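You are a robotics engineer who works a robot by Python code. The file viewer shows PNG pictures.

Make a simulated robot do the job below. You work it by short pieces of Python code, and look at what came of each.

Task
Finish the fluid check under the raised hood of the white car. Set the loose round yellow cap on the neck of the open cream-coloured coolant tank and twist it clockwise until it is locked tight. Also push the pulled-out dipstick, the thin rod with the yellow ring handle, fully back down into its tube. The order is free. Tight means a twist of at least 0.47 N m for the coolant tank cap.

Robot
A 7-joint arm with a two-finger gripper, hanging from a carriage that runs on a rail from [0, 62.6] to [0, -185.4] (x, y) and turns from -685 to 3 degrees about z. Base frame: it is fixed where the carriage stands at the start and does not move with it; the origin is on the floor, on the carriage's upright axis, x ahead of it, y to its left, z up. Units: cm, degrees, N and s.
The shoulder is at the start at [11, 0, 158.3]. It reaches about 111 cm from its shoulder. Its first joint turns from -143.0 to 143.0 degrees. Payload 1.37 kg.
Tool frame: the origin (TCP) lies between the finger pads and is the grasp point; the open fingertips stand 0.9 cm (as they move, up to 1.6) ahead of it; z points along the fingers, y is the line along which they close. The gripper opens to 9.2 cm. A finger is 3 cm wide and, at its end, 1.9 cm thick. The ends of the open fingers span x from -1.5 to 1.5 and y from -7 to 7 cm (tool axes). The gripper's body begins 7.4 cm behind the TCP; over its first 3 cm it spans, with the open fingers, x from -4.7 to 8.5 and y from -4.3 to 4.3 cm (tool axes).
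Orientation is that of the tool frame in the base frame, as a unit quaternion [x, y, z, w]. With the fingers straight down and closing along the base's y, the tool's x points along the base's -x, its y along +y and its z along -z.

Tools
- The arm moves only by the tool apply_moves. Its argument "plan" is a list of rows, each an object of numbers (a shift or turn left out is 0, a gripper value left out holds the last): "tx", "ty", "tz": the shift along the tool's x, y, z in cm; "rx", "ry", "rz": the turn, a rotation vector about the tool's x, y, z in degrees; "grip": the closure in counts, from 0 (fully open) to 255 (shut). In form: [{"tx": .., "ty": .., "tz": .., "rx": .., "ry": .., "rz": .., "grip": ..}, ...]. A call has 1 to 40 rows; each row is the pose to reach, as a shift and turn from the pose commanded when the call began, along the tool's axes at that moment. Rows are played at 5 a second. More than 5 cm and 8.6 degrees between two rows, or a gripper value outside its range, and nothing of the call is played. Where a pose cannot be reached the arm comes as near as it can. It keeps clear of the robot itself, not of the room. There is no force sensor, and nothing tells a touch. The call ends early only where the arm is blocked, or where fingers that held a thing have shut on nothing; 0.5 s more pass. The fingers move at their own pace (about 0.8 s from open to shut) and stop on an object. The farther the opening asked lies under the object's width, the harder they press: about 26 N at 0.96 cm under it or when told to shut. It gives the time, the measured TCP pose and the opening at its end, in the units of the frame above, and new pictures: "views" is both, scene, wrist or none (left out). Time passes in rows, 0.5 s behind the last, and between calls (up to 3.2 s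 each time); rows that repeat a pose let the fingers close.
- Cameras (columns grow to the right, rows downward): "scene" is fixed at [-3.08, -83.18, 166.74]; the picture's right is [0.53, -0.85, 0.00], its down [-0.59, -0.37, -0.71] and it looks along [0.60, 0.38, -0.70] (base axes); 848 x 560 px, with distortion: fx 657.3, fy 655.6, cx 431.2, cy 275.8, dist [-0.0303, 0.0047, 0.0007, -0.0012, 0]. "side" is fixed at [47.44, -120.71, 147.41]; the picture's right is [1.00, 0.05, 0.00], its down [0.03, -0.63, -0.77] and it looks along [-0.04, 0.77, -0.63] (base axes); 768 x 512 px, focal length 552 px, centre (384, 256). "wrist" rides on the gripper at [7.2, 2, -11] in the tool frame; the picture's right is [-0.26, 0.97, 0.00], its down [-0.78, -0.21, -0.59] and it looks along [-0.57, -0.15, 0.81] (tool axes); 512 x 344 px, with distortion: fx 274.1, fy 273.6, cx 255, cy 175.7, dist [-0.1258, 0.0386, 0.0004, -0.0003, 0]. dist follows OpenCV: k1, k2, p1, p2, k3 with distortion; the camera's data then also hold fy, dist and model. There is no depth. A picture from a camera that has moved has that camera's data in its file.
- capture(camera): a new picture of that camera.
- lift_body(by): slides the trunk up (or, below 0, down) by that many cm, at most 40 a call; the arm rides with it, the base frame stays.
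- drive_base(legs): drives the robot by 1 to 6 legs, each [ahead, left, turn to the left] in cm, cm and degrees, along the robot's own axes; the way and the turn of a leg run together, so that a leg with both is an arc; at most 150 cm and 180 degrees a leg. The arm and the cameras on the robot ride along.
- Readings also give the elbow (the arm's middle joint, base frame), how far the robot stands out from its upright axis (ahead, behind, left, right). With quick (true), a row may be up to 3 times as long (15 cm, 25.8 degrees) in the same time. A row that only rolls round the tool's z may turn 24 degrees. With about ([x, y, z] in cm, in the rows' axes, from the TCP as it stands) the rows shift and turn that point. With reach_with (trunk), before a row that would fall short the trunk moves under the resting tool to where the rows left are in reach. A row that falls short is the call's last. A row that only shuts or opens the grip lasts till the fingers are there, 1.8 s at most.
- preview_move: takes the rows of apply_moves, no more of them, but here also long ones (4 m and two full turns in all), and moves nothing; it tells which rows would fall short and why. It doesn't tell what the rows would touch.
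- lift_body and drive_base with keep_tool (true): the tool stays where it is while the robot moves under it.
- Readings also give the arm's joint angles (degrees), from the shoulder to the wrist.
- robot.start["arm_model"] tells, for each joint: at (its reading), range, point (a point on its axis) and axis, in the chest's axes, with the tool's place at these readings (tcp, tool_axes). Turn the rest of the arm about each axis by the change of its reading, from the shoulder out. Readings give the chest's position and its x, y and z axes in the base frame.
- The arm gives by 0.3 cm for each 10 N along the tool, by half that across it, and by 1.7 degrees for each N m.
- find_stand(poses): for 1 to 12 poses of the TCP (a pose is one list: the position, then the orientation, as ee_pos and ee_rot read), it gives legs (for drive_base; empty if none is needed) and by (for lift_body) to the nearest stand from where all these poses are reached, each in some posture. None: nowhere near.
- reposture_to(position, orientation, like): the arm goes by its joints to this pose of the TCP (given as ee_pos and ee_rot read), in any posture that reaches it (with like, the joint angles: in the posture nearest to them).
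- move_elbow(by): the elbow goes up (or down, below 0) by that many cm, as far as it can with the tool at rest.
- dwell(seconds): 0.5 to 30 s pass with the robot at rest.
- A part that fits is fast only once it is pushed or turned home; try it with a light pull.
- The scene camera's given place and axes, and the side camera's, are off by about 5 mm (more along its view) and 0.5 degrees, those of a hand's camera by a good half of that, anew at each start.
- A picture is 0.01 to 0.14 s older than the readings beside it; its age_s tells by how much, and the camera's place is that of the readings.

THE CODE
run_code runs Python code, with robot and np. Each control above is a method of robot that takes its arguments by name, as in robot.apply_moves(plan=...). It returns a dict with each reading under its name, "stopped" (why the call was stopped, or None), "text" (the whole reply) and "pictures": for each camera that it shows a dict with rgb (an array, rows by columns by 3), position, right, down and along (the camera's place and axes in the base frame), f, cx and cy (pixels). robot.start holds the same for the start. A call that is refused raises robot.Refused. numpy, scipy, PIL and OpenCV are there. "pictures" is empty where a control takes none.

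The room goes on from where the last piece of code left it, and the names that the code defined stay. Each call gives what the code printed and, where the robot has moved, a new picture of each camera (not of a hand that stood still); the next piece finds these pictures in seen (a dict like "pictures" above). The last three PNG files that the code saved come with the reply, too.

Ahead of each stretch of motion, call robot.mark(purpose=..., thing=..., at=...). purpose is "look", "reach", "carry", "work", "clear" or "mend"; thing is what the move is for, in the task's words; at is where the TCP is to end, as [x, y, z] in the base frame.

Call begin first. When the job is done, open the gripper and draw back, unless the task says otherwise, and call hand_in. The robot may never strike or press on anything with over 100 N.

Request:
begin()

```text
The code runs in /workdir/runs/start0.
time_s: 0.0
ee_pos: [52.49, -60.11, 120.7]
ee_rot: [0.0, 1.0, -0.001, 0.0]
grip_width: 9.2
joint angles: [54.4, 33.0, 0.6, 0.4, -0.2, -33.6, -55.7]
elbow: [39.59, -41.34, 148.01]
trunk travel left (down, up): [-41.5, 16.6]
robot x, y, heading: [-0.03, -0.39, -0.1]
stands out: [59.1, 14.0, 10.8, 67.2]
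chest position: [0.02, -0.06, 149.92]
chest axes: [[1.0, 0.0, 0.0], [0.0, 1.0, 0.0], [0.0, 0.0, 1.0]]
at 0 s; pictures: scene, wrist, side
```

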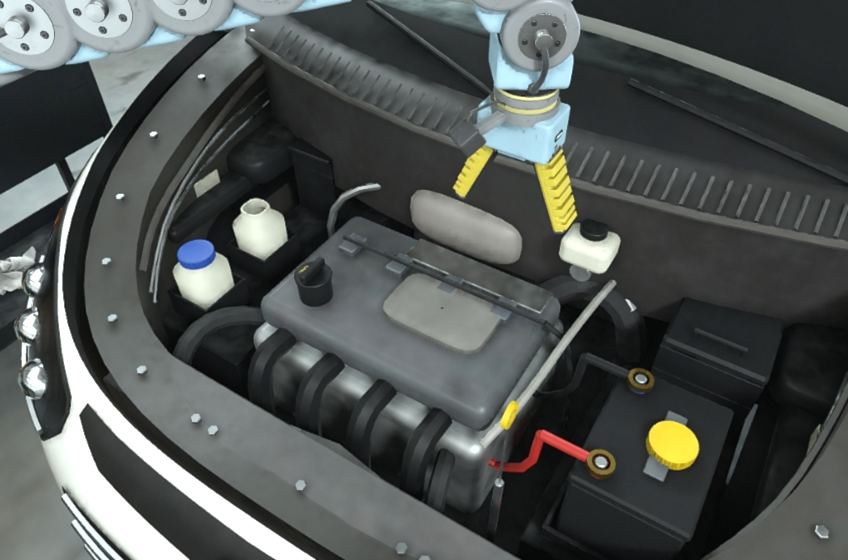

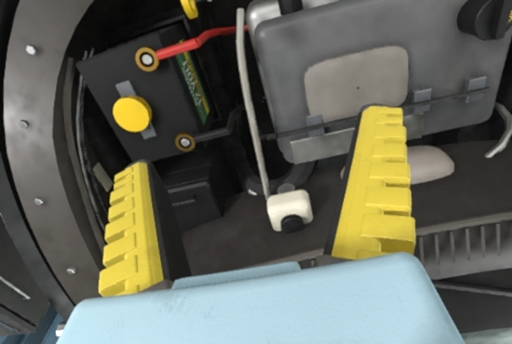

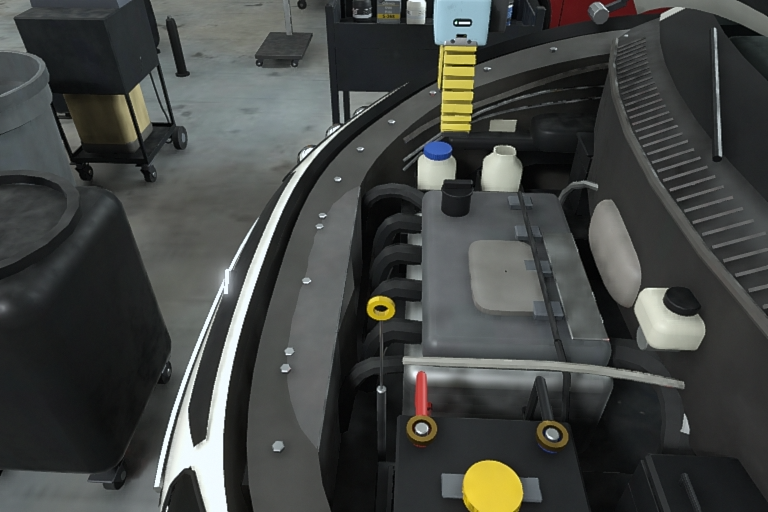

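```python
import cv2
from PIL import Image
S=robot.start
print(S.keys())
print(S['arm_model'])
for k,v in S['pictures'].items():
    print(k,{a:b for a,b in v.items() if a!='rgb'})
def crop(p,box,s,name):
    im=Image.fromarray(p['rgb']).crop(box)
    im=im.resize((im.width*s,im.height*s),Image.BICUBIC); im.save(name)
P=S['pictures']
crop(P['scene'],(160,170,340,340),5,'a.png')
crop(P['side'],(400,120,560,230),6,'b.png')
crop(P['scene'],(450,370,730,560),4,'c.png')
```

```text
dict_keys(['stopped', 'text', 'time_s', 'ee_pos', 'ee_rot', 'grip_width', 'joint angles', 'elbow', 'trunk travel left (down, up)', 'robot x, y, heading', 'stands out', 'chest position', 'chest axes', 'pictures', 'arm_model'])
{'at': [54.43, 33.0, 0.63, 0.42, -0.19, -33.56, -55.71], 'range': [[-141.0, 141.0], [-24.0, 37.0], [-36.0, 36.0], [-17.0, 37.0], [-164.0, 164.0], [-39.0, 39.0], [-172.0, 172.0]], 'point': [[11.0, 0.0, 8.5], [16.78, -8.09, -8.49], [24.55, -19.09, -6.35], [39.7, -41.3, -1.79], [43.48, -46.84, -0.52], [52.51, -60.08, -7.72], [52.51, -60.08, -13.72]], 'axis': [[0.0, 0.0, -1.0], [-2.4404, -1.7449, 0.0], [0.1822, -0.2549, -1.9753], [-3.3035, -2.2554, -0.0137], [0.5536, -0.8119, 0.1854], [-2.4787, -1.69, -0.0004], [0.0002, 0.0, -1.0]], 'slides': [False, False, False, False, False, False, False], 'tcp': [52.51, -60.09, -29.02], 'tool_axes': [[-1.0, 0.0001, -0.0002], [0.0001, 1.0, 0.0], [0.0002, 0.0, -1.0]]}
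scene {'position': array([ -3.08, -83.18, 166.74]), 'right': array([ 0.5308, -0.8475,  0.    ]), 'down': array([-0.5939, -0.372 , -0.7134]), 'along': array([ 0.6046,  0.3787, -0.7008]), 'f': 657.3, 'cx': 431.2, 'cy': 275.8, 'fy': 655.6, 'dist': array([-0.0303,  0.0047,  0.0007, -0.0012,  0.    ]), 'model': 'radial', 'age_s': 0.035}
wrist {'position': array([ 45.32, -58.15, 131.87]), 'right': array([2.618e-01, 9.652e-01, 1.000e-04]), 'down': array([ 0.7784, -0.2113,  0.5911]), 'along': array([ 0.5705, -0.1546, -0.8066]), 'f': 274.1, 'cx': 255.0, 'cy': 175.7, 'fy': 273.6, 'dist': array([-0.1258,  0.0386,  0.0004, -0.0003,  0.    ]), 'model': 'radial', 'age_s': 0.029}
side {'position': array([  47.44, -120.71,  147.41]), 'right': array([0.9987, 0.0512, 0.    ]), 'down': array([ 0.0324, -0.6318, -0.7745]), 'along': array([-0.0396,  0.7734, -0.6326]), 'f': 552.4, 'cx': 384.0, 'cy': 256.0, 'age_s': 0.038}
at 0 s; pictures: a.png, b.png, c.png
```

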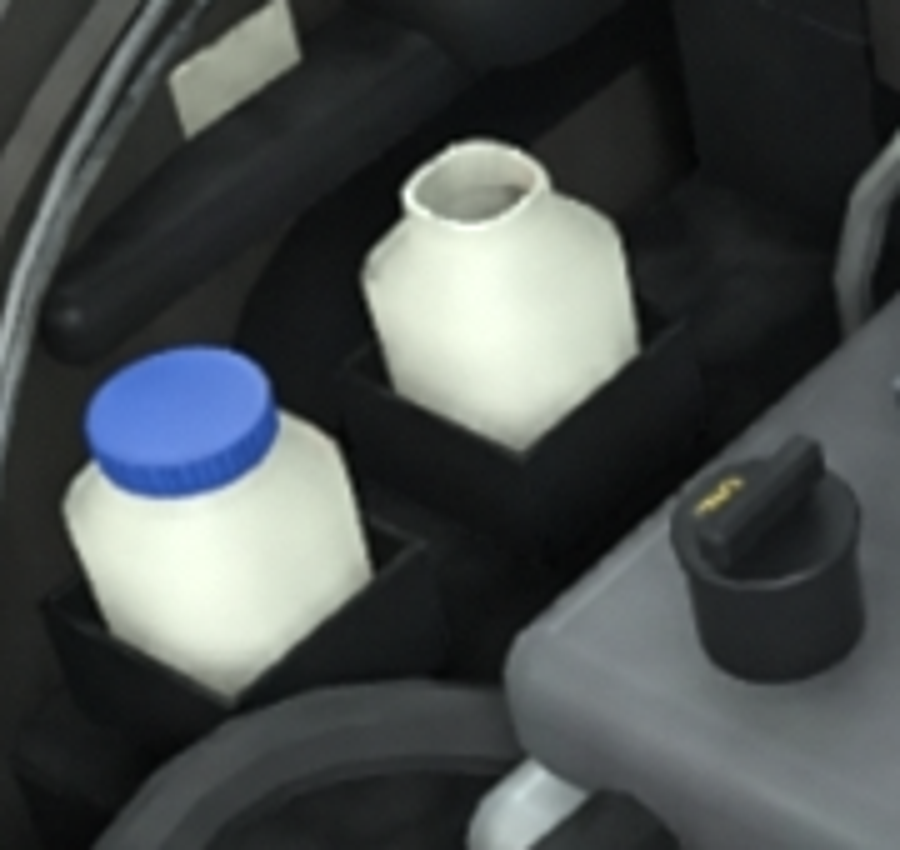

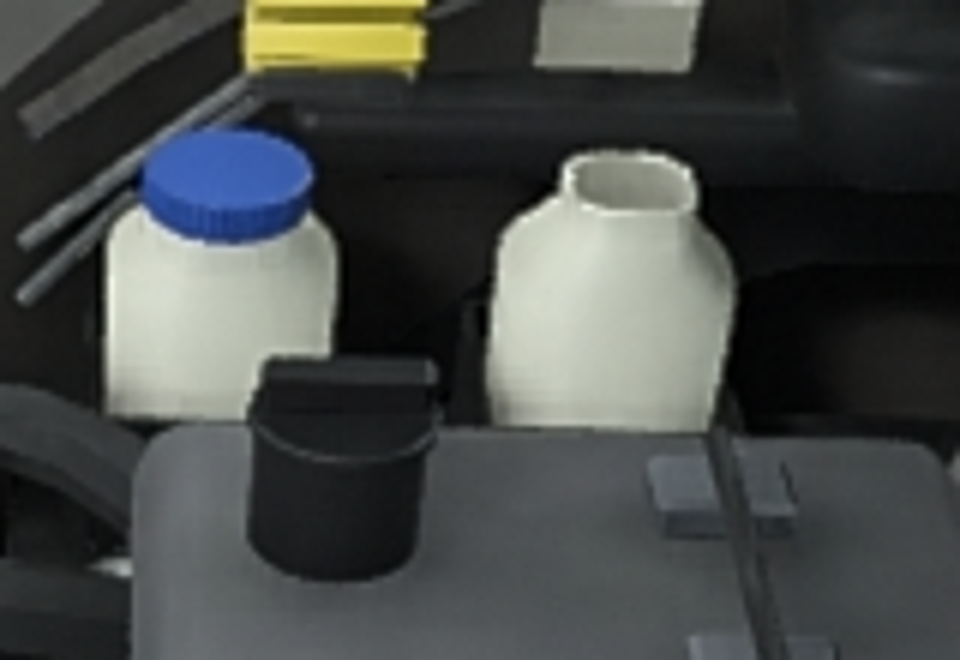

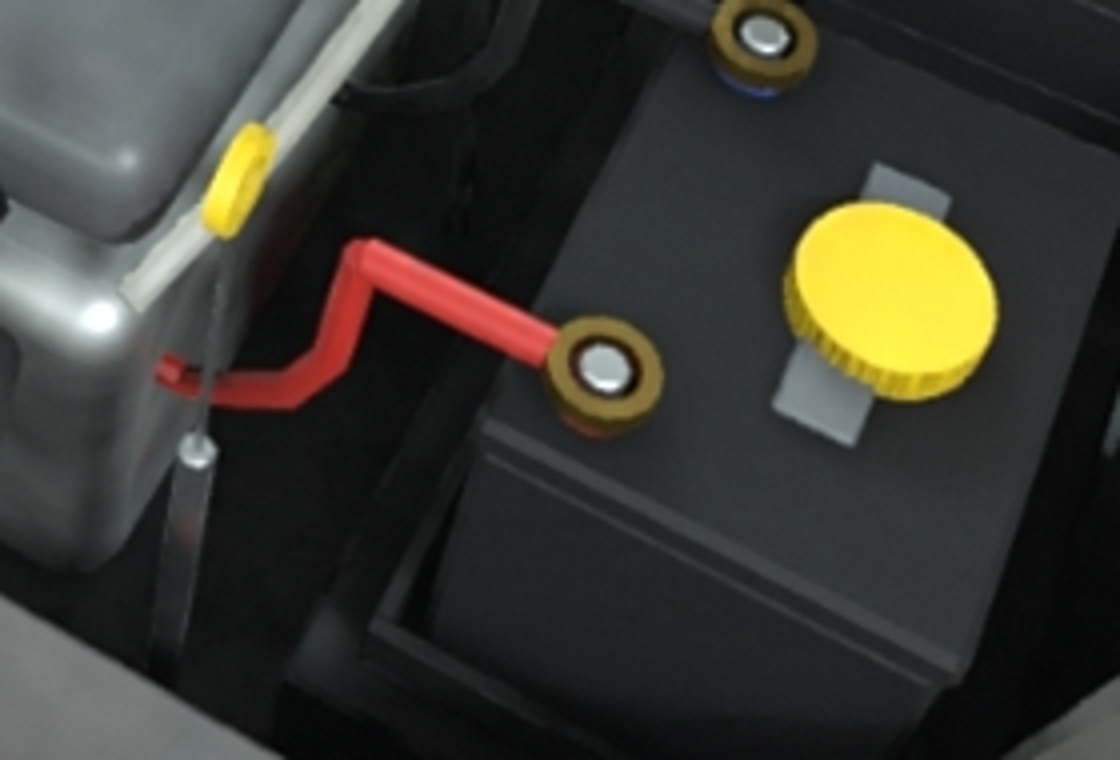

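```python
crop(P['side'],(340,280,580,512),4,'a.png')
crop(P['wrist'],(90,0,270,170),5,'b.png')
crop(P['side'],(350,285,420,415),8,'c.png')
```

```text
at 0 s; pictures: a.png, b.png, c.png
```

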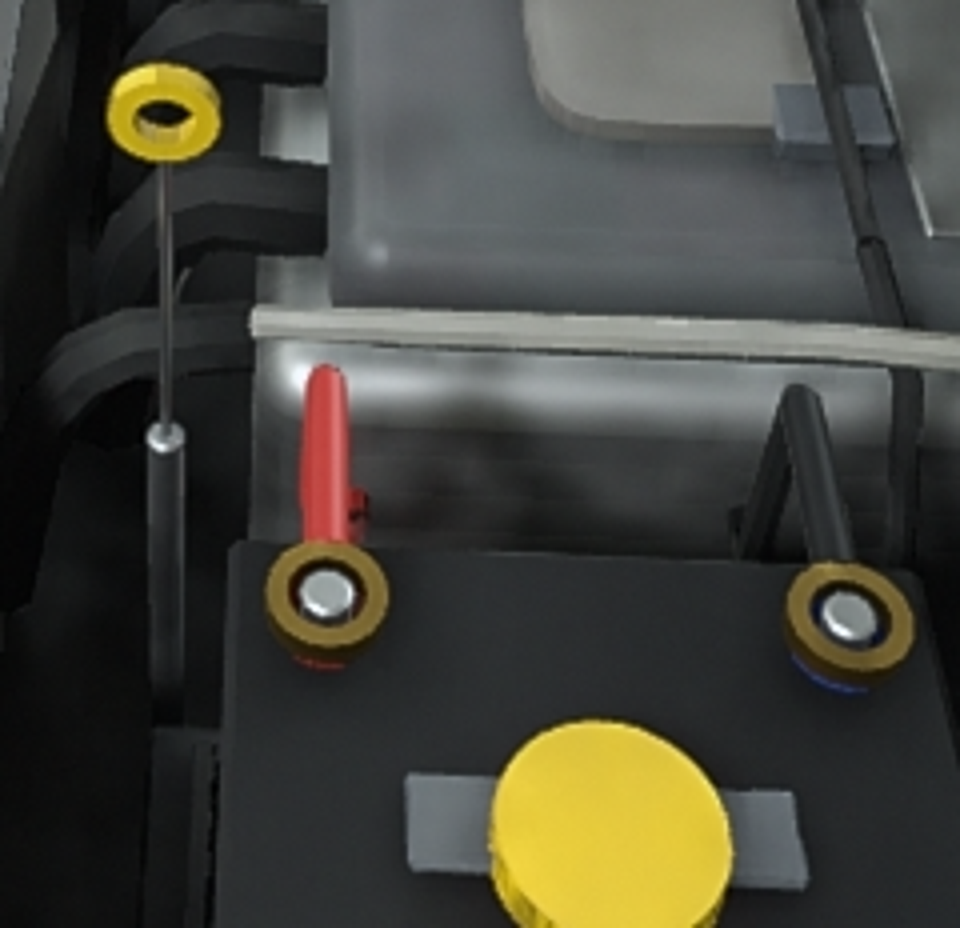

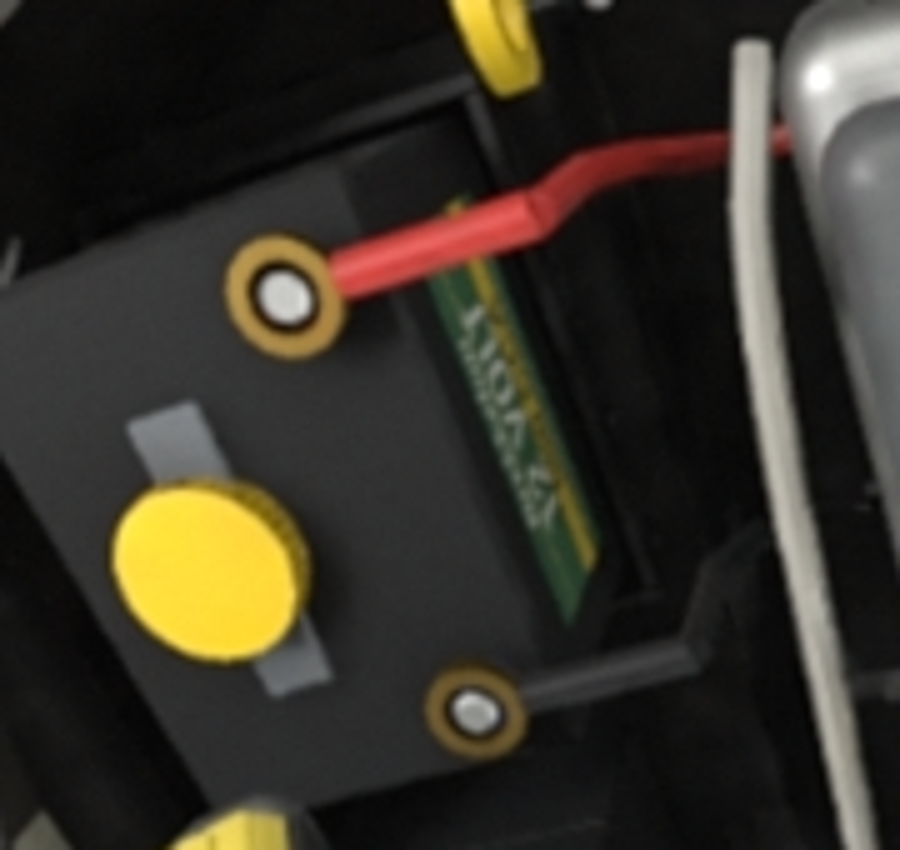

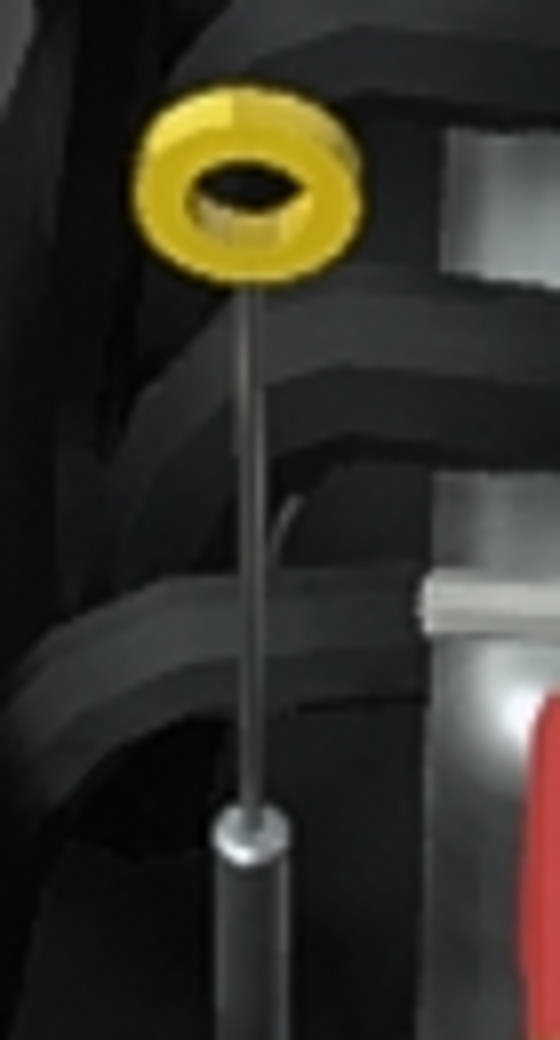

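```python
from scipy.spatial.transform import Rotation as R
from scipy.optimize import least_squares
np.set_printoptions(precision=2,suppress=True)
def KD(p):
    K=np.array([[p['f'],0,p['cx']],[0,p.get('fy',p['f']),p['cy']],[0,0,1.]])
    return K,np.array(p.get('dist',np.zeros(5)),float)
def Rc(p):
    M=np.array([p['right'],p['down'],p['along']],float); u,_,v=np.linalg.svd(M); return u@v
def ray(p,uv):
    K,D=KD(p)
    x=cv2.undistortPointsIter(np.array([[uv]],float),K,D,None,None,(3,100,1e-10))[0,0]
    d=Rc(p).T@np.array([x[0],x[1],1]); return np.array(p['position'],float),d/np.linalg.norm(d)
def proj(p,X):
    K,D=KD(p); X=np.atleast_2d(np.array(X,float))
    c=(X-p['position'])@Rc(p).T
    return cv2.projectPoints(c,np.zeros(3),np.zeros(3),K,D)[0][:,0].squeeze()
def tri(obs):
    A=np.zeros((3,3));b=np.zeros(3)
    for p,uv in obs:
        o,d=ray(p,uv);M=np.eye(3)-np.outer(d,d);A+=M;b+=M@o
    X=np.linalg.solve(A,b)
    return X,[proj(p,X)-uv for p,uv in obs]
def atz(p,uv,z):
    o,d=ray(p,uv);return o+d*(z-o[2])/d[2]
sc,si,w0=P['scene'],P['side'],P['wrist']
pts={
'cap':[(sc,(450+895/4,370+287/4)),(si,(340+612/4,280+835/4)),(w0,(90+207/5,573/5))],
'tpos':[(sc,(450+604/4,370+366/4)),(si,(340+327/4,280+592/4)),(w0,(90+285/5,297/5))],
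'tneg':[(sc,(450+765/4,370+34/4)),(si,(340+850/4,280+614/4)),(w0,(90+475/5,712/5))],
'ring':[(sc,(450+239/4,370+181/4)),(si,(350+248/8,285+185/8))],
'tube':[(sc,(450+198/4,370+451/4)),(si,(350+251/8,285+830/8))],
'neck':[(sc,(160+476/5,170+184/5)),(si,(400+630/6,120+182/6))],
'blue':[(sc,(160+180/5,170+406/5)),(si,(400+228/6,120+166/6))],
'dot':[(sc,(442,308)),(si,(506,270.5)),(w0,(358,88))],
'brake':[(sc,(594,227)),(si,(683,298)),(w0,(292,224))],
'oil':[(sc,(160+762/5,170+492/5)),(si,(400+348/6,120+370/6))],
'pipe_end':[(sc,(450+130/4,370+295/4)),(si,(340+252/4,280+322/4)),(w0,(90+752/5,42/5))],
}
for k,o in pts.items(): print(k,*tri(o))
```

```text
cap [ 58.8  -86.29  83.49] [array([ 2.25, -1.96]), array([-0.33,  0.49]), array([ 0.68, -2.01])]
tpos [ 50.25 -78.47  83.56] [array([ 2.45, -2.43]), array([-0.13,  1.09]), array([ 0.78, -2.86])]
tneg [ 67.22 -78.46  83.7 ] [array([ 2.59, -2.43]), array([-0.83,  0.68]), array([ 0.89, -2.16])]
ring [ 44.05 -65.88  92.91] [array([-0.31, -1.87]), array([-1.16,  1.33])]
tube [ 44.01 -65.86  74.77] [array([-0.41, -1.94]), array([-1.22,  1.36])]
neck [72.07  9.08 77.66] [array([-0.  , -1.52]), array([-0.78,  1.06])]
blue [54.68  8.84 78.09] [array([-0.03, -1.58]), array([-0.74,  1.01])]
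dot [ 65.84 -42.96  80.94] [array([ 3.21, -2.41]), array([-0.29,  1.58]), array([ 2.3 , -3.31])]
brake [ 86.95 -61.13  92.57] [array([ 3.38, -1.03]), array([-2.58,  0.65]), array([ 2.03, -0.63])]
oil [ 57.69 -20.03  85.59] [array([-0.04, -2.01]), array([-1.06,  1.38])]
pipe_end [ 47.61 -61.25  76.6 ] [array([ 2.11, -1.03]), array([0.51, 0.66]), array([ 1.01, -2.64])]
at 0 s; pictures: none, as the robot has not moved
```

```python
def blob(p,uv,r=7):
    g=p['rgb'].astype(float).mean(2);x,y=int(round(uv[0])),int(round(uv[1]))
    y0,x0=max(y-r,0),max(x-r,0)
    w=g[y0:y+r+1,x0:x+r+1];bg=np.median(np.r_[w[0],w[-1],w[:,0],w[:,-1]])
    t=bg+0.35*(np.percentile(w,95)-bg);m=np.clip((w-t)/15+.5,0,1)
    yy,xx=np.mgrid[:w.shape[0],:w.shape[1]]
    return np.array([x0+(m*xx).sum()/m.sum()+.5,y0+(m*yy).sum()/m.sum()+.5])
bolts=[((300,485),(306,281)),((401,547),(289,351)),((196,418),(322,215)),((212,430),(319,226)),((141,370),(338,179)),((112,318),(360,149)),((106,261),(392,122)),((153,134),(487,69)),((201,77),(554,49))]
for i,(a,b) in enumerate(bolts):
    o=[(sc,blob(sc,a,8)),(si,blob(si,b,6))];pts['b%d'%i]=o
    print(o[0][1],o[1][1],*tri(o))
def gam(p,box,s,name,g=0.55):
    a=(255*(p['rgb']/255.)**g).astype(np.uint8)
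    crop({'rgb':a},box,s,name)
gam(sc,(0,0,848,560),2,'a.png');gam(si,(200,0,768,512),2,'b.png')
```

```text
[300.49 484.94] [306.46 280.85] [ 27.81 -40.38  74.46] [array([-0.21, -1.86]), array([-0.96,  1.03])]
[401.43 547.23] [289.42 351.29] [ 27.87 -58.8   74.78] [array([-0.34, -1.82]), array([-1.03,  1.05])]
[195.61 417.86] [322.53 215.42] [ 27.87 -17.87  74.39] [array([-0.11, -1.9 ]), array([-0.88,  1.03])]
[212.72 429.58] [319.6  226.36] [ 27.78 -21.85  74.24] [array([-0.1 , -1.63]), array([-0.77,  0.88])]
[141.37 369.36] [337.62 179.  ] [29.65 -2.82 74.99] [array([-0.06, -1.62]), array([-0.71,  0.89])]
[112.32 317.49] [360.39 148.9 ] [34.32  9.86 76.67] [array([-0.05, -1.51]), array([-0.64,  0.85])]
[106.1  260.85] [391.77 121.5 ] [42.19 19.87 79.86] [array([-0.04, -1.55]), array([-0.65,  0.92])]
[153.26 133.84] [487.48  68.33] [68.12 31.5  90.77] [array([-0.01, -1.37]), array([-0.61,  0.94])]
[201.4   75.98] [553.81  48.53] [85.71 33.66 95.77] [array([ 0.02, -1.19]), array([-0.59,  0.89])]
at 0 s; pictures: a.png, b.png
```

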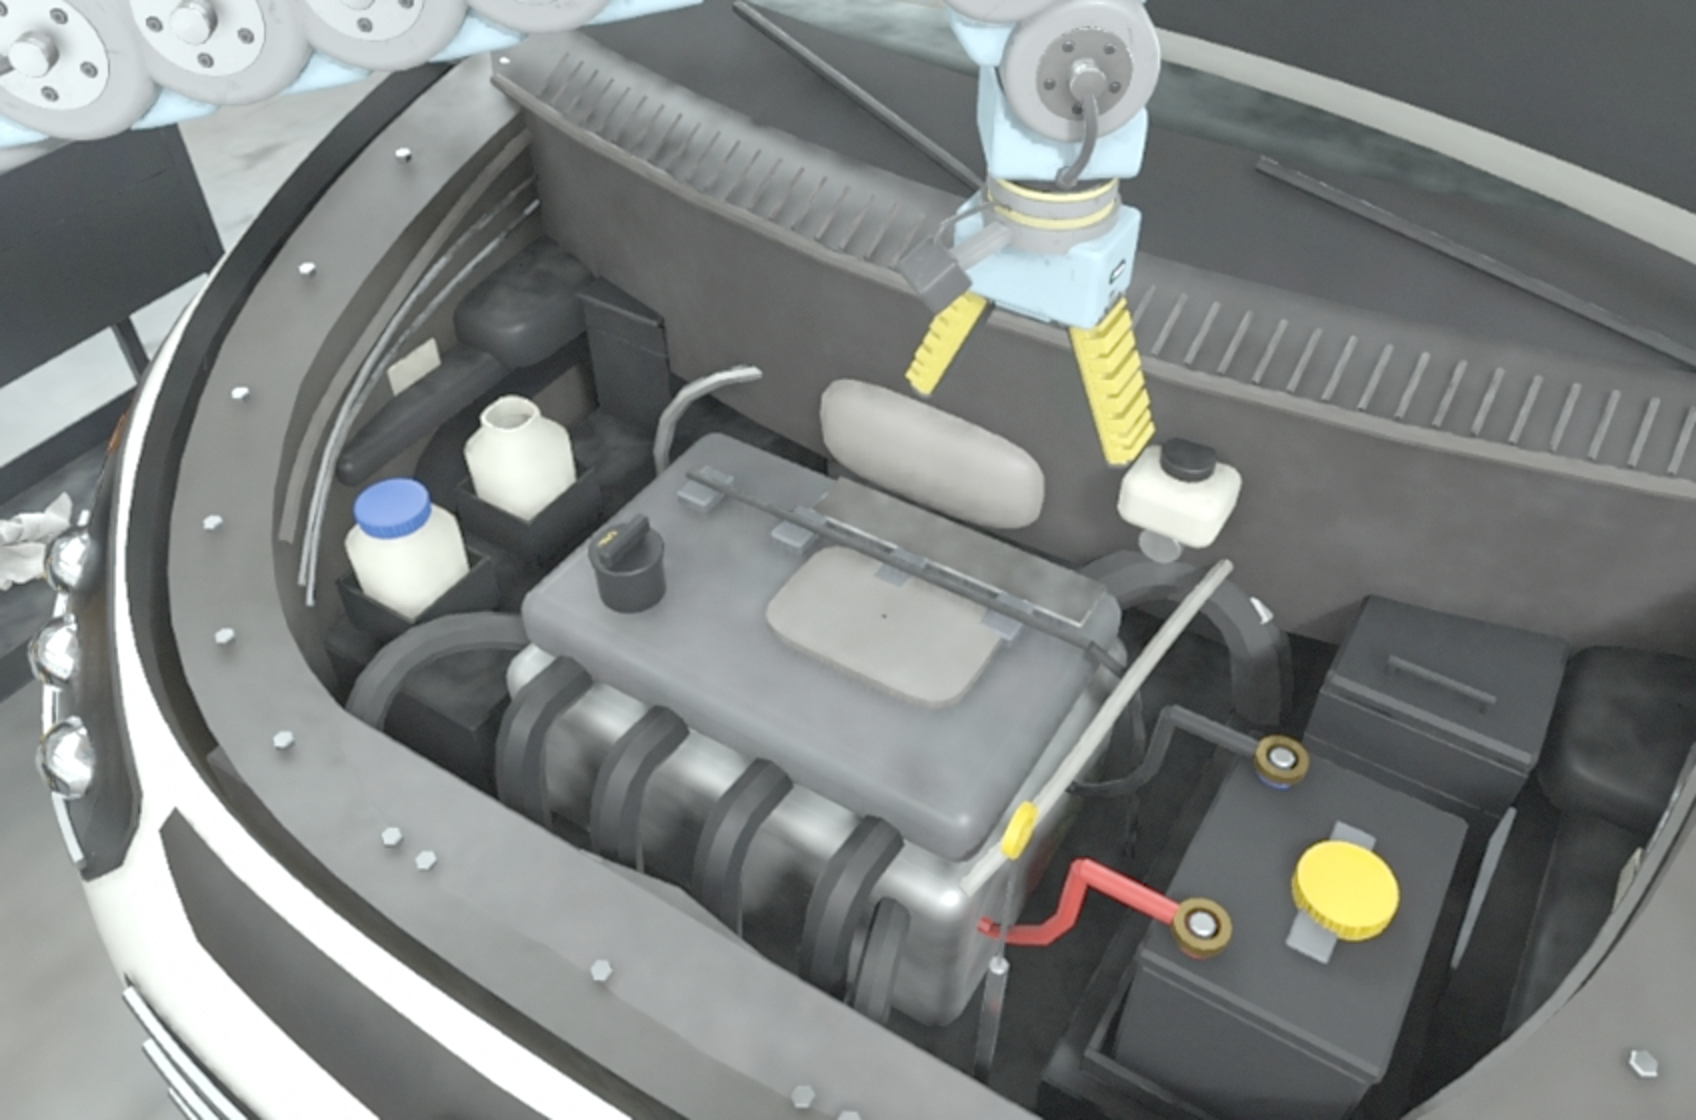

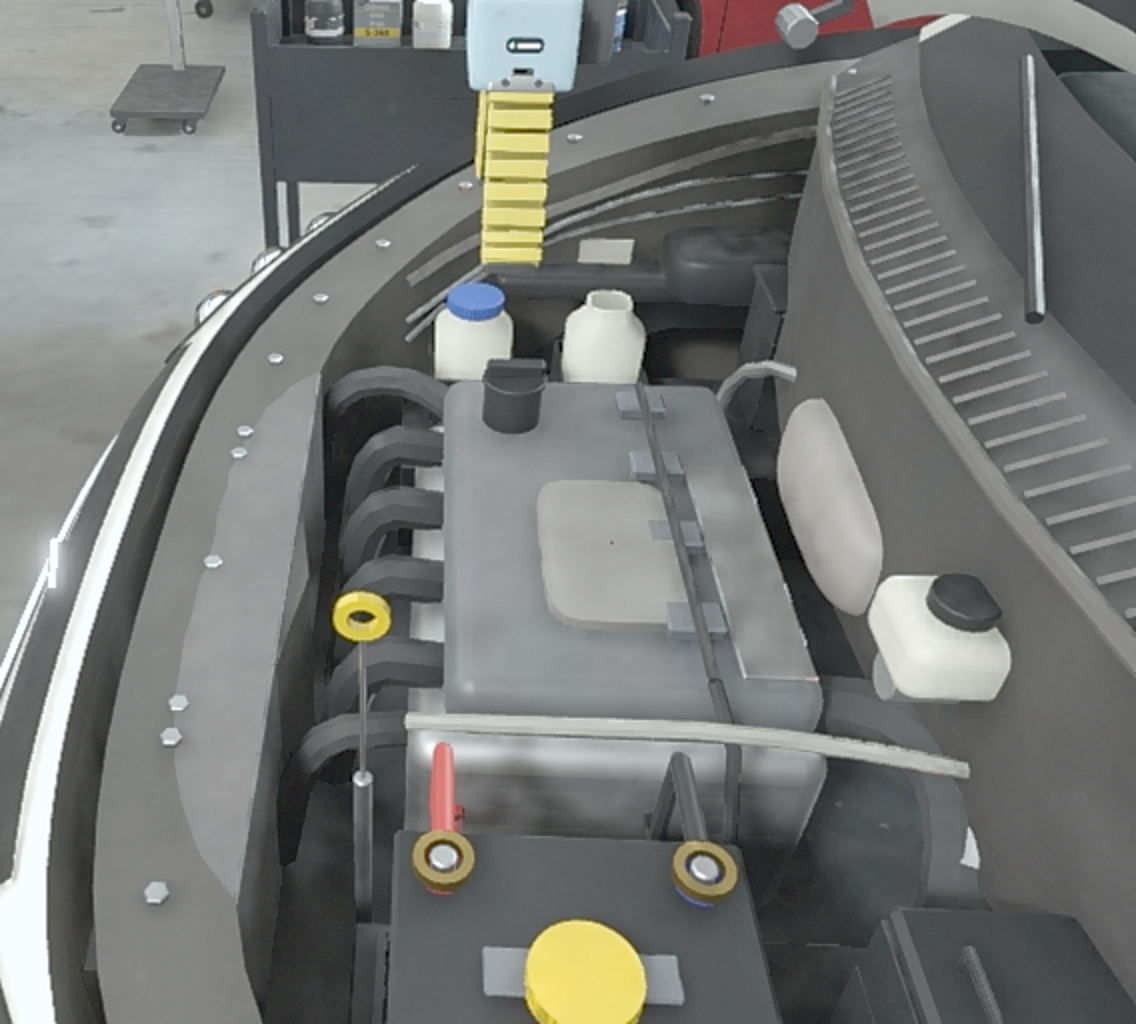

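```python
Q0=R.from_quat([0,1,0,0])
def ori(cw): return Q0*R.from_euler('z',cw,degrees=True)   # cw: clockwise seen from above
def pose(p,cw): return list(map(float,p))+list(map(float,ori(cw).as_quat()))
poses=[pose([44,-66,103],0),pose([44,-66,76],0),pose([59,-86.3,82],0),pose([59,-86.3,97],0),pose([72,9,77],0),pose([72,9,97],0),pose([66,-40,100],0)]
print(robot.find_stand(poses=poses))
print(robot.find_stand(poses=poses[:2]))
print(robot.find_stand(poses=poses[2:4]))
print(robot.find_stand(poses=poses[4:6]))
def rel(p0,r0,p,r):
    t=r0.inv().apply(np.array(p,float)-p0);v=(r0.inv()*r).as_rotvec(degrees=True)
    return dict(tx=float(t[0]),ty=float(t[1]),tz=float(t[2]),rx=float(v[0]),ry=float(v[1]),rz=float(v[2]))
p0=np.array(S['ee_pos']);r0=R.from_quat(S['ee_rot'])
print(robot.preview_move(plan=[rel(p0,r0,[44,-66,103],ori(0)),rel(p0,r0,[44,-66,93],ori(0)),rel(p0,r0,[44,-66,76],ori(0))]))
```

```text
{'stopped': None, 'text': 'legs: None\nby: None', 'legs': None, 'by': None, 'pictures': {}}
{'stopped': None, 'text': 'legs: [[0.0, -7.5, 0.0]]\nby: -30.0', 'legs': [[0.0, -7.5, 0.0]], 'by': -30.0, 'pictures': {}}
{'stopped': None, 'text': 'legs: [[0.0, -37.5, 0.0]]\nby: -30.0', 'legs': [[0.0, -37.5, 0.0]], 'by': -30.0, 'pictures': {}}
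{'stopped': None, 'text': 'legs: [[0.0, -7.5, 0.0]]\nby: -30.0', 'legs': [[0.0, -7.5, 0.0]], 'by': -30.0, 'pictures': {}}
{'stopped': None, 'text': "would fall short: row 1, 2, 3 (row 1: the arm can't take that pose from this posture; short by 12.5 cm and 0.0 degrees; no clear posture reaches the last pose from here; with reach_with the robot looks for a place from which the rows are in reach)", 'would fall short': "row 1, 2, 3 (row 1: the arm can't take that pose from this posture; short by 12.5 cm and 0.0 degrees; no clear posture reaches the last pose from here; with reach_with the robot looks for a place from which the rows are in reach)", 'pictures': {}}
at 0 s; pictures: scene, wrist, side
```

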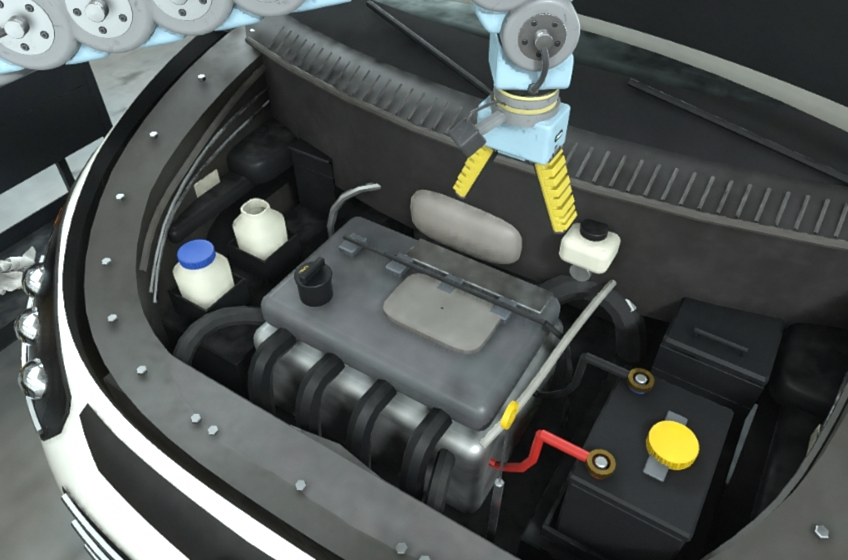

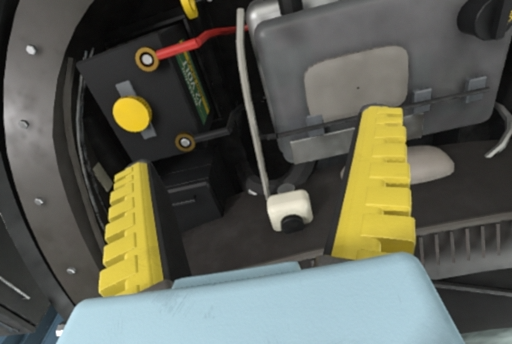

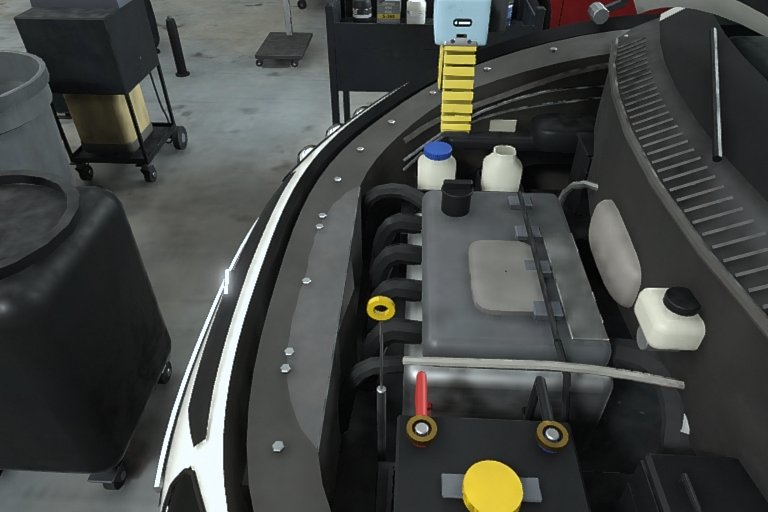

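```python
L=6.82
def fk(q,all_=False):
    p=np.array([11.,0,0]);r=R.from_euler('z',-q[0],degrees=True);out=[p.copy()]
    dn=np.array([0,0,-1.])
    def rot(ax,a): return R.from_rotvec(np.array(ax,float)*a,degrees=True)
    for i in range(3): r=r*rot([0,-1,0],q[1]);p=p+r.apply(dn)*L;out.append(p)
    for i in range(2): r=r*rot([-1,0,0],q[2]);p=p+r.apply(dn)*L;out.append(p)
    for i in range(4): r=r*rot([0,-1,0],q[3]);p=p+r.apply(dn)*L;out.append(p)
    r=r*rot(dn,q[4]);p=p+r.apply(dn)*6.08;out.append(p)
    for i in range(3): r=r*rot([0,-1,0],q[5]);p=p+r.apply(dn)*(L if i<2 else 21.3);out.append(p)
    r=r*rot(dn,q[6])*Q0
    return (np.array(out),r) if all_ else (p,r)
am=S['arm_model'];p,r=fk(am['at']);print(p,r.as_matrix().T.round(4))
rng=np.array(am['range'])
def ik(p,r,q0):
    q0=np.clip(np.array(q0,float),rng[:,0]+.01,rng[:,1]-.01)
    def f(q):
        a,b=fk(q);return np.r_[a-p,(b.inv()*r).as_rotvec(degrees=True)*.5,(q-q0)*1e-3]
    s=least_squares(f,q0,bounds=(rng[:,0],rng[:,1]));return s.x,np.linalg.norm(s.fun[:6])
# planar reach
for q4 in (-17,-8,0,8):
    print(q4,[ (round(fk([0,q2,0,q4,0,-(3*q2+4*q4)/3,0])[0][0]-11),round(fk([0,q2,0,q4,0,-(3*q2+4*q4)/3,0])[0][2])) for q2 in range(13,38,3) if abs(3*q2+4*q4)<117])
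```

```text
[ 52.52 -60.09 -29.04] [[-1. -0. -0.]
 [-0.  1.  0.]
 [ 0.  0. -1.]]
-17 [(9, -94), (19, -92), (28, -89), (36, -84), (43, -79), (50, -72), (55, -64), (60, -56), (63, -48)]
-8 [(28, -95), (37, -90), (45, -85), (53, -78), (59, -70), (64, -61), (68, -52), (70, -42), (71, -32)]
0 [(43, -89), (51, -82), (58, -74), (64, -66), (68, -56), (71, -47), (73, -37), (73, -27), (72, -17)]
8 [(54, -77), (60, -69), (65, -60), (69, -50), (71, -41), (72, -31)]
at 0 s; pictures: none, as the robot has not moved
```

```python
rs=list(range(44,76,2));print('    ',rs)
for z in range(-15,-85,-5):
    row=[]
    for rr in rs:
        best=min((ik(np.array([11+rr,0,z]),ori(0),q0) for q0 in ([0,33,10,-5,0,-25,0],)),key=lambda a:a[1])
        row.append('%3d'%best[0][2] if best[1]<.05 else '  .')
    print(z,' '.join(row))
```

```text
[44, 46, 48, 50, 52, 54, 56, 58, 60, 62, 64, 66, 68, 70, 72, 74]
-15   .   .   .   .   .   .   .   .   .   .   .   .   .  11   .   .
-20   .   .   .   .   .   .   .   .   .  34  30  26  21  15   2   .
-25   .   .   .   .   .   .   .   .   .   .  32  28  23  16   5   .
-30   .   .   .   .   .   .   .   .   .   .  33  30  24  16   2   .
-35   .   .   .   .   .   .   .   .   .   .  34  29  21   8   2   .
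-40   .   .   .   .   .   .   .   .   .   .  31  24   8   3   2   .
-45   .   .   .   .   .   .   .   .   .  31  21   3   3   3   .   .
-50   .   .   .   .   .   .   .  35  24   6   3   3   3   2   .   .
-55   .   .   .   .   .  35  28  20   7   3   3   3   2   .   .   .
-60   .   .   .   .  32  26  18   3   3   3   3   2   .   .   .   .
-65   .   .  34  28  22  12   3   3   2   2   1   .   .   .   .   .
-70  33  28  22  14   2   2   2   2   1   .   .   .   .   .   .   .
-75  20  11   1   1   1   1   1   .   .   .   .   .   .   .   .   .
-80   0   0   0   1   1   .   .   .   .   .   .   .   .   .   .   .
at 0 s; pictures: none, as the robot has not moved
```

```python
LOG=[];SHOTS=[]
def st(o,show=True):
    global last
    last=o;LOG.append(o)
    e=(Q0.inv()*R.from_quat(o['ee_rot'])).as_euler('zyx',degrees=True)
    if show: print(o['stopped'],'pos',o['ee_pos'],'cw,tilt',e,'grip',o['grip_width'],'q',o['joint angles'],'chest',o['chest position'],'t',o['time_s'])
    if 'wrist' in o['pictures']: SHOTS.append((o['pictures']['wrist'],np.array(o['ee_pos']),R.from_quat(o['ee_rot'])))
    return o
st(S)
robot.mark(purpose='reach',thing='dipstick',at=[44,-65.9,93])
st(robot.drive_base(legs=[[0,-7.5,0]]))
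st(robot.lift_body(by=-22))
cp=np.array(last['ee_pos']);cr=R.from_quat(last['ee_rot'])
print(robot.preview_move(plan=[rel(cp,cr,[44,-65.9,98],ori(0)),rel(cp,cr,[44,-65.9,93],ori(0)),rel(cp,cr,[44,-65.9,75.5],ori(0))])['text'])
```

```text
None pos [52.49, -60.11, 120.7] cw,tilt [0.   0.   0.11] grip 9.2 q [54.4, 33.0, 0.6, 0.4, -0.2, -33.6, -55.7] chest [0.02, -0.06, 149.92] t 0.0
None pos [52.54, -67.53, 120.88] cw,tilt [0.   0.   0.11] grip 9.13 q [54.4, 33.0, 0.6, 0.4, -0.2, -33.6, -55.7] chest [0.01, -7.31, 149.7] t 1.2
None pos [52.64, -67.46, 98.89] cw,tilt [0.   0.   0.11] grip 9.13 q [55.0, 33.0, 0.2, 0.4, -0.1, -33.6, -55.4] chest [0.02, -7.47, 127.76] t 4.3
every row is in reach
at 4 s; pictures: scene, wrist, side
```

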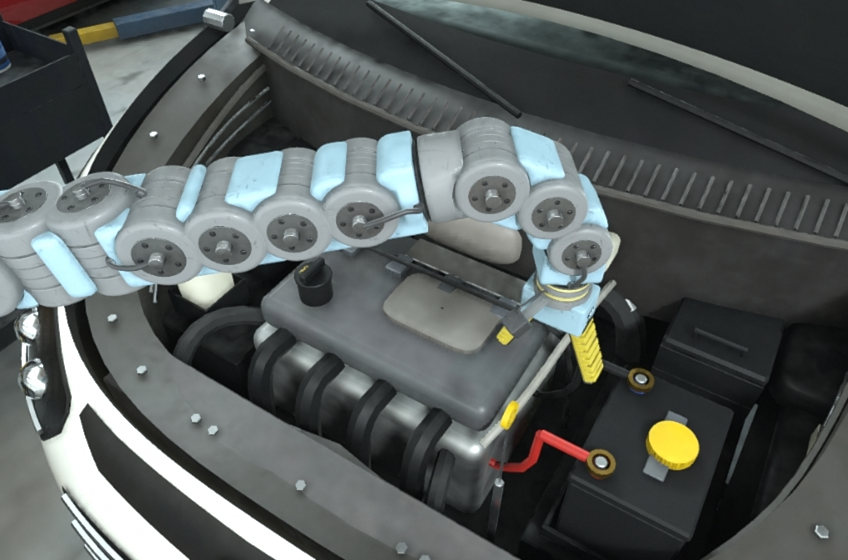

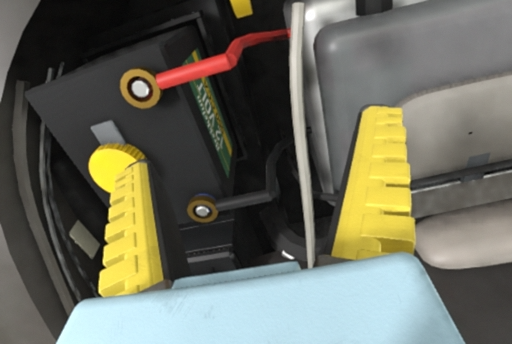

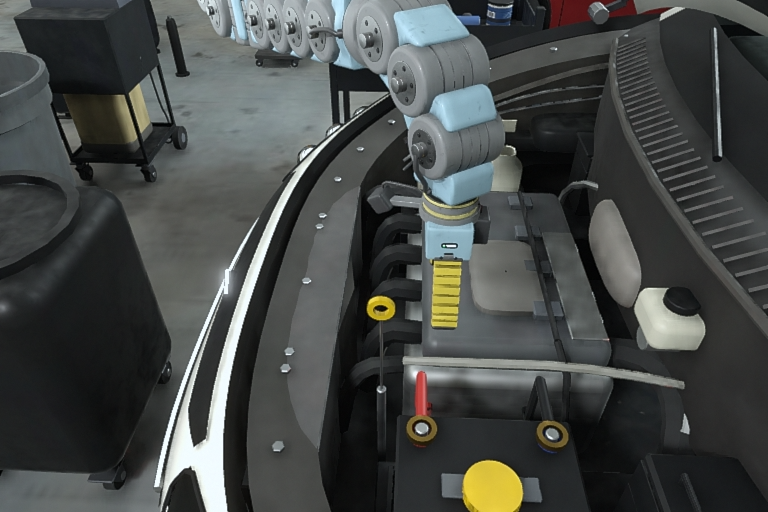

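```python
w1=seen['wrist'];sc1=seen['scene'];si1=seen['side']
print({a:b for a,b in w1.items() if a!='rgb'})
print(last['text'])
gam(w1,(0,0,512,344),3,'a.png',.7)
gam(si1,(350,170,520,340),6,'b.png',.8)
gam(sc1,(480,260,640,440),6,'c.png',.8)
for k in ('tpos','tneg','dot','pipe_end','cap'): print(k,proj(w1,tri(pts[k])[0])*3)
```

```text
{'position': array([ 45.36, -65.57, 109.92]), 'right': array([ 0.26,  0.97, -0.  ]), 'down': array([ 0.78, -0.21,  0.59]), 'along': array([ 0.57, -0.15, -0.81]), 'f': 274.1, 'cx': 255.0, 'cy': 175.7, 'fy': 273.6, 'dist': array([-0.13,  0.04,  0.  , -0.  ,  0.  ]), 'model': 'radial', 'age_s': 0.016}
time_s: 4.3
ee_pos: [52.64, -67.46, 98.89]
ee_rot: [0.0, 1.0, -0.001, 0.0]
grip_width: 9.13
joint angles: [55.0, 33.0, 0.2, 0.4, -0.1, -33.6, -55.4]
elbow: [39.47, -48.93, 125.93]
trunk travel left (down, up): [-19.5, 38.6]
robot x, y, heading: [0.13, -7.59, 0.2]
stands out: [59.2, 14.0, 10.8, 67.2]
chest position: [0.02, -7.47, 127.76]
chest axes: [[1.0, 0.0, 0.0], [0.0, 1.0, 0.0001], [0.0, -0.0001, 1.0]]
tpos [425.37 254.47]
tneg [611.12 626.69]
dot [1420.28  386.63]
pipe_end [899.92  -2.24]
cap [357.28 509.87]
at 4 s; pictures: a.png, b.png, c.png
```

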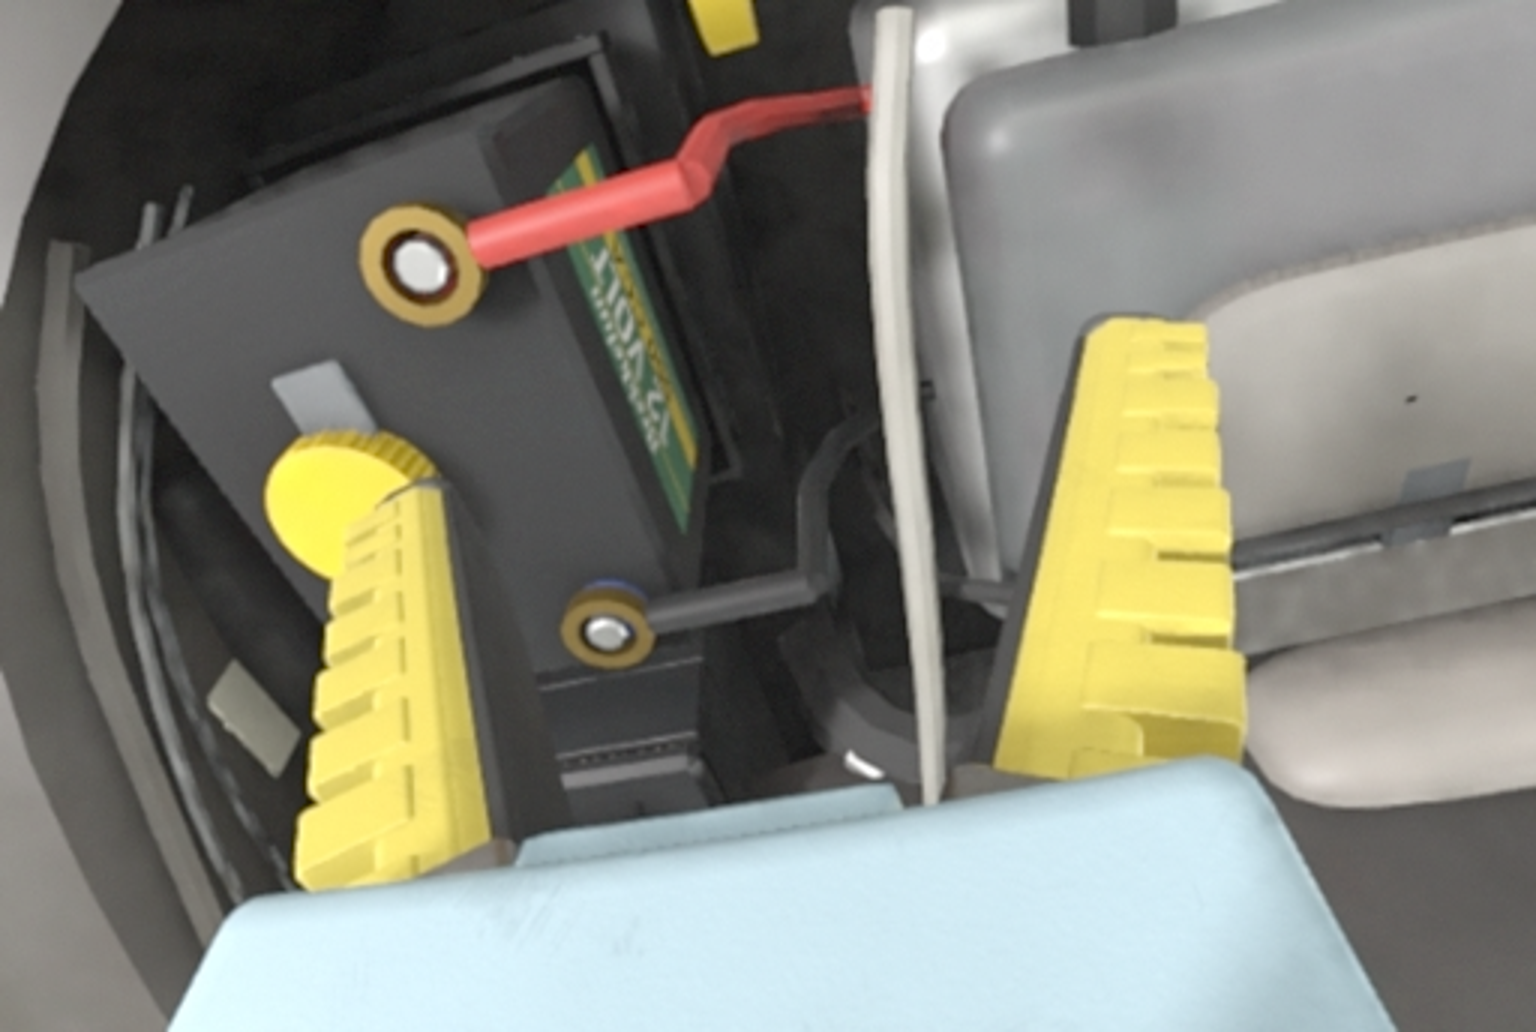

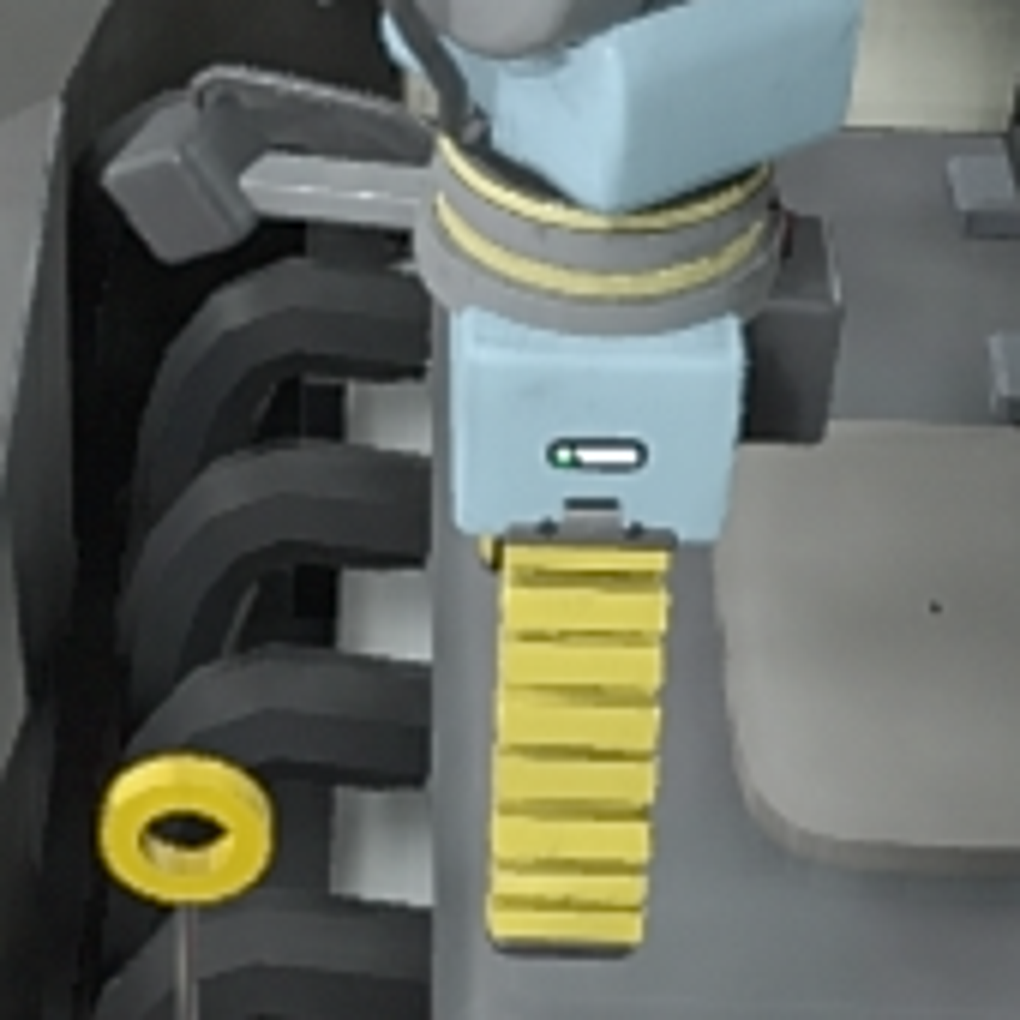

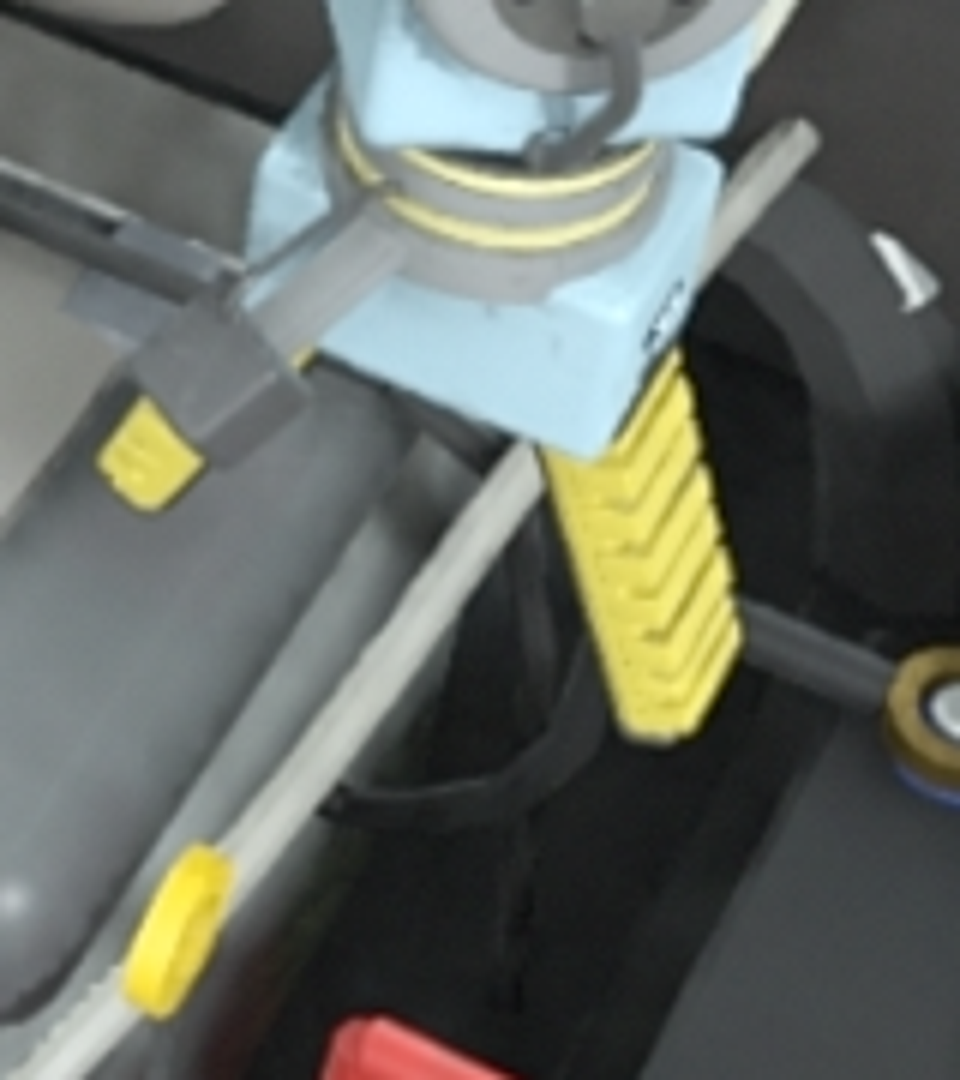

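```python
cp=np.array([52.56,-67.52,98.9]);ccw=0.;cr=ori(0)   # commanded pose
def rows(seq):
    out=[]
    for s in seq:
        r=s[1] if isinstance(s[1],R) else ori(s[1])
        d=rel(cp,cr,s[0],r)
        if len(s)>2 and s[2] is not None: d['grip']=float(round(s[2]))
        out.append(d)
    return out
def go(seq,views='wrist',**k):
    global cp,cr,ccw
    o=st(robot.apply_moves(plan=rows(seq),views=views,**k))
    if o['stopped']: print(o['text'])
    cp=np.array(seq[-1][0],float)
    if isinstance(seq[-1][1],R): cr=seq[-1][1]
    else: ccw=seq[-1][1];cr=ori(ccw)
    print('  err',np.array(o['ee_pos'])-cp,(cr.inv()*R.from_quat(o['ee_rot'])).as_rotvec(degrees=True))
    return o
def line(a,b,n,c0=None,c1=None,g0=None,g1=None,ease=True):
    c0=ccw if c0 is None else c0;c1=c0 if c1 is None else c1
    a=np.array(a,float);b=np.array(b,float);out=[]
    for i in range(1,n+1):
        t=i/n;s=(0.4*t+0.6*(3*t*t-2*t**3)) if ease else t
        out.append((a+(b-a)*s,c0+(c1-c0)*s,None if g1 is None else (g1 if g0 is None else g0+(g1-g0)*t)))
    return out
go(line(cp,[44.1,-65.85,97.5],5,g1=150));
```

```text
None pos [43.97, -65.74, 97.38] cw,tilt [ 0.   -0.11  0.23] grip 3.94 q [18.1, 33.1, 28.2, 1.2, -7.8, -33.3, -75.6] chest [0.02, -7.47, 127.78] t 6.7
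  err [-0.13  0.11 -0.12] [ 0.23 -0.11  0.  ]
at 7 s; pictures: scene, wrist, side
```

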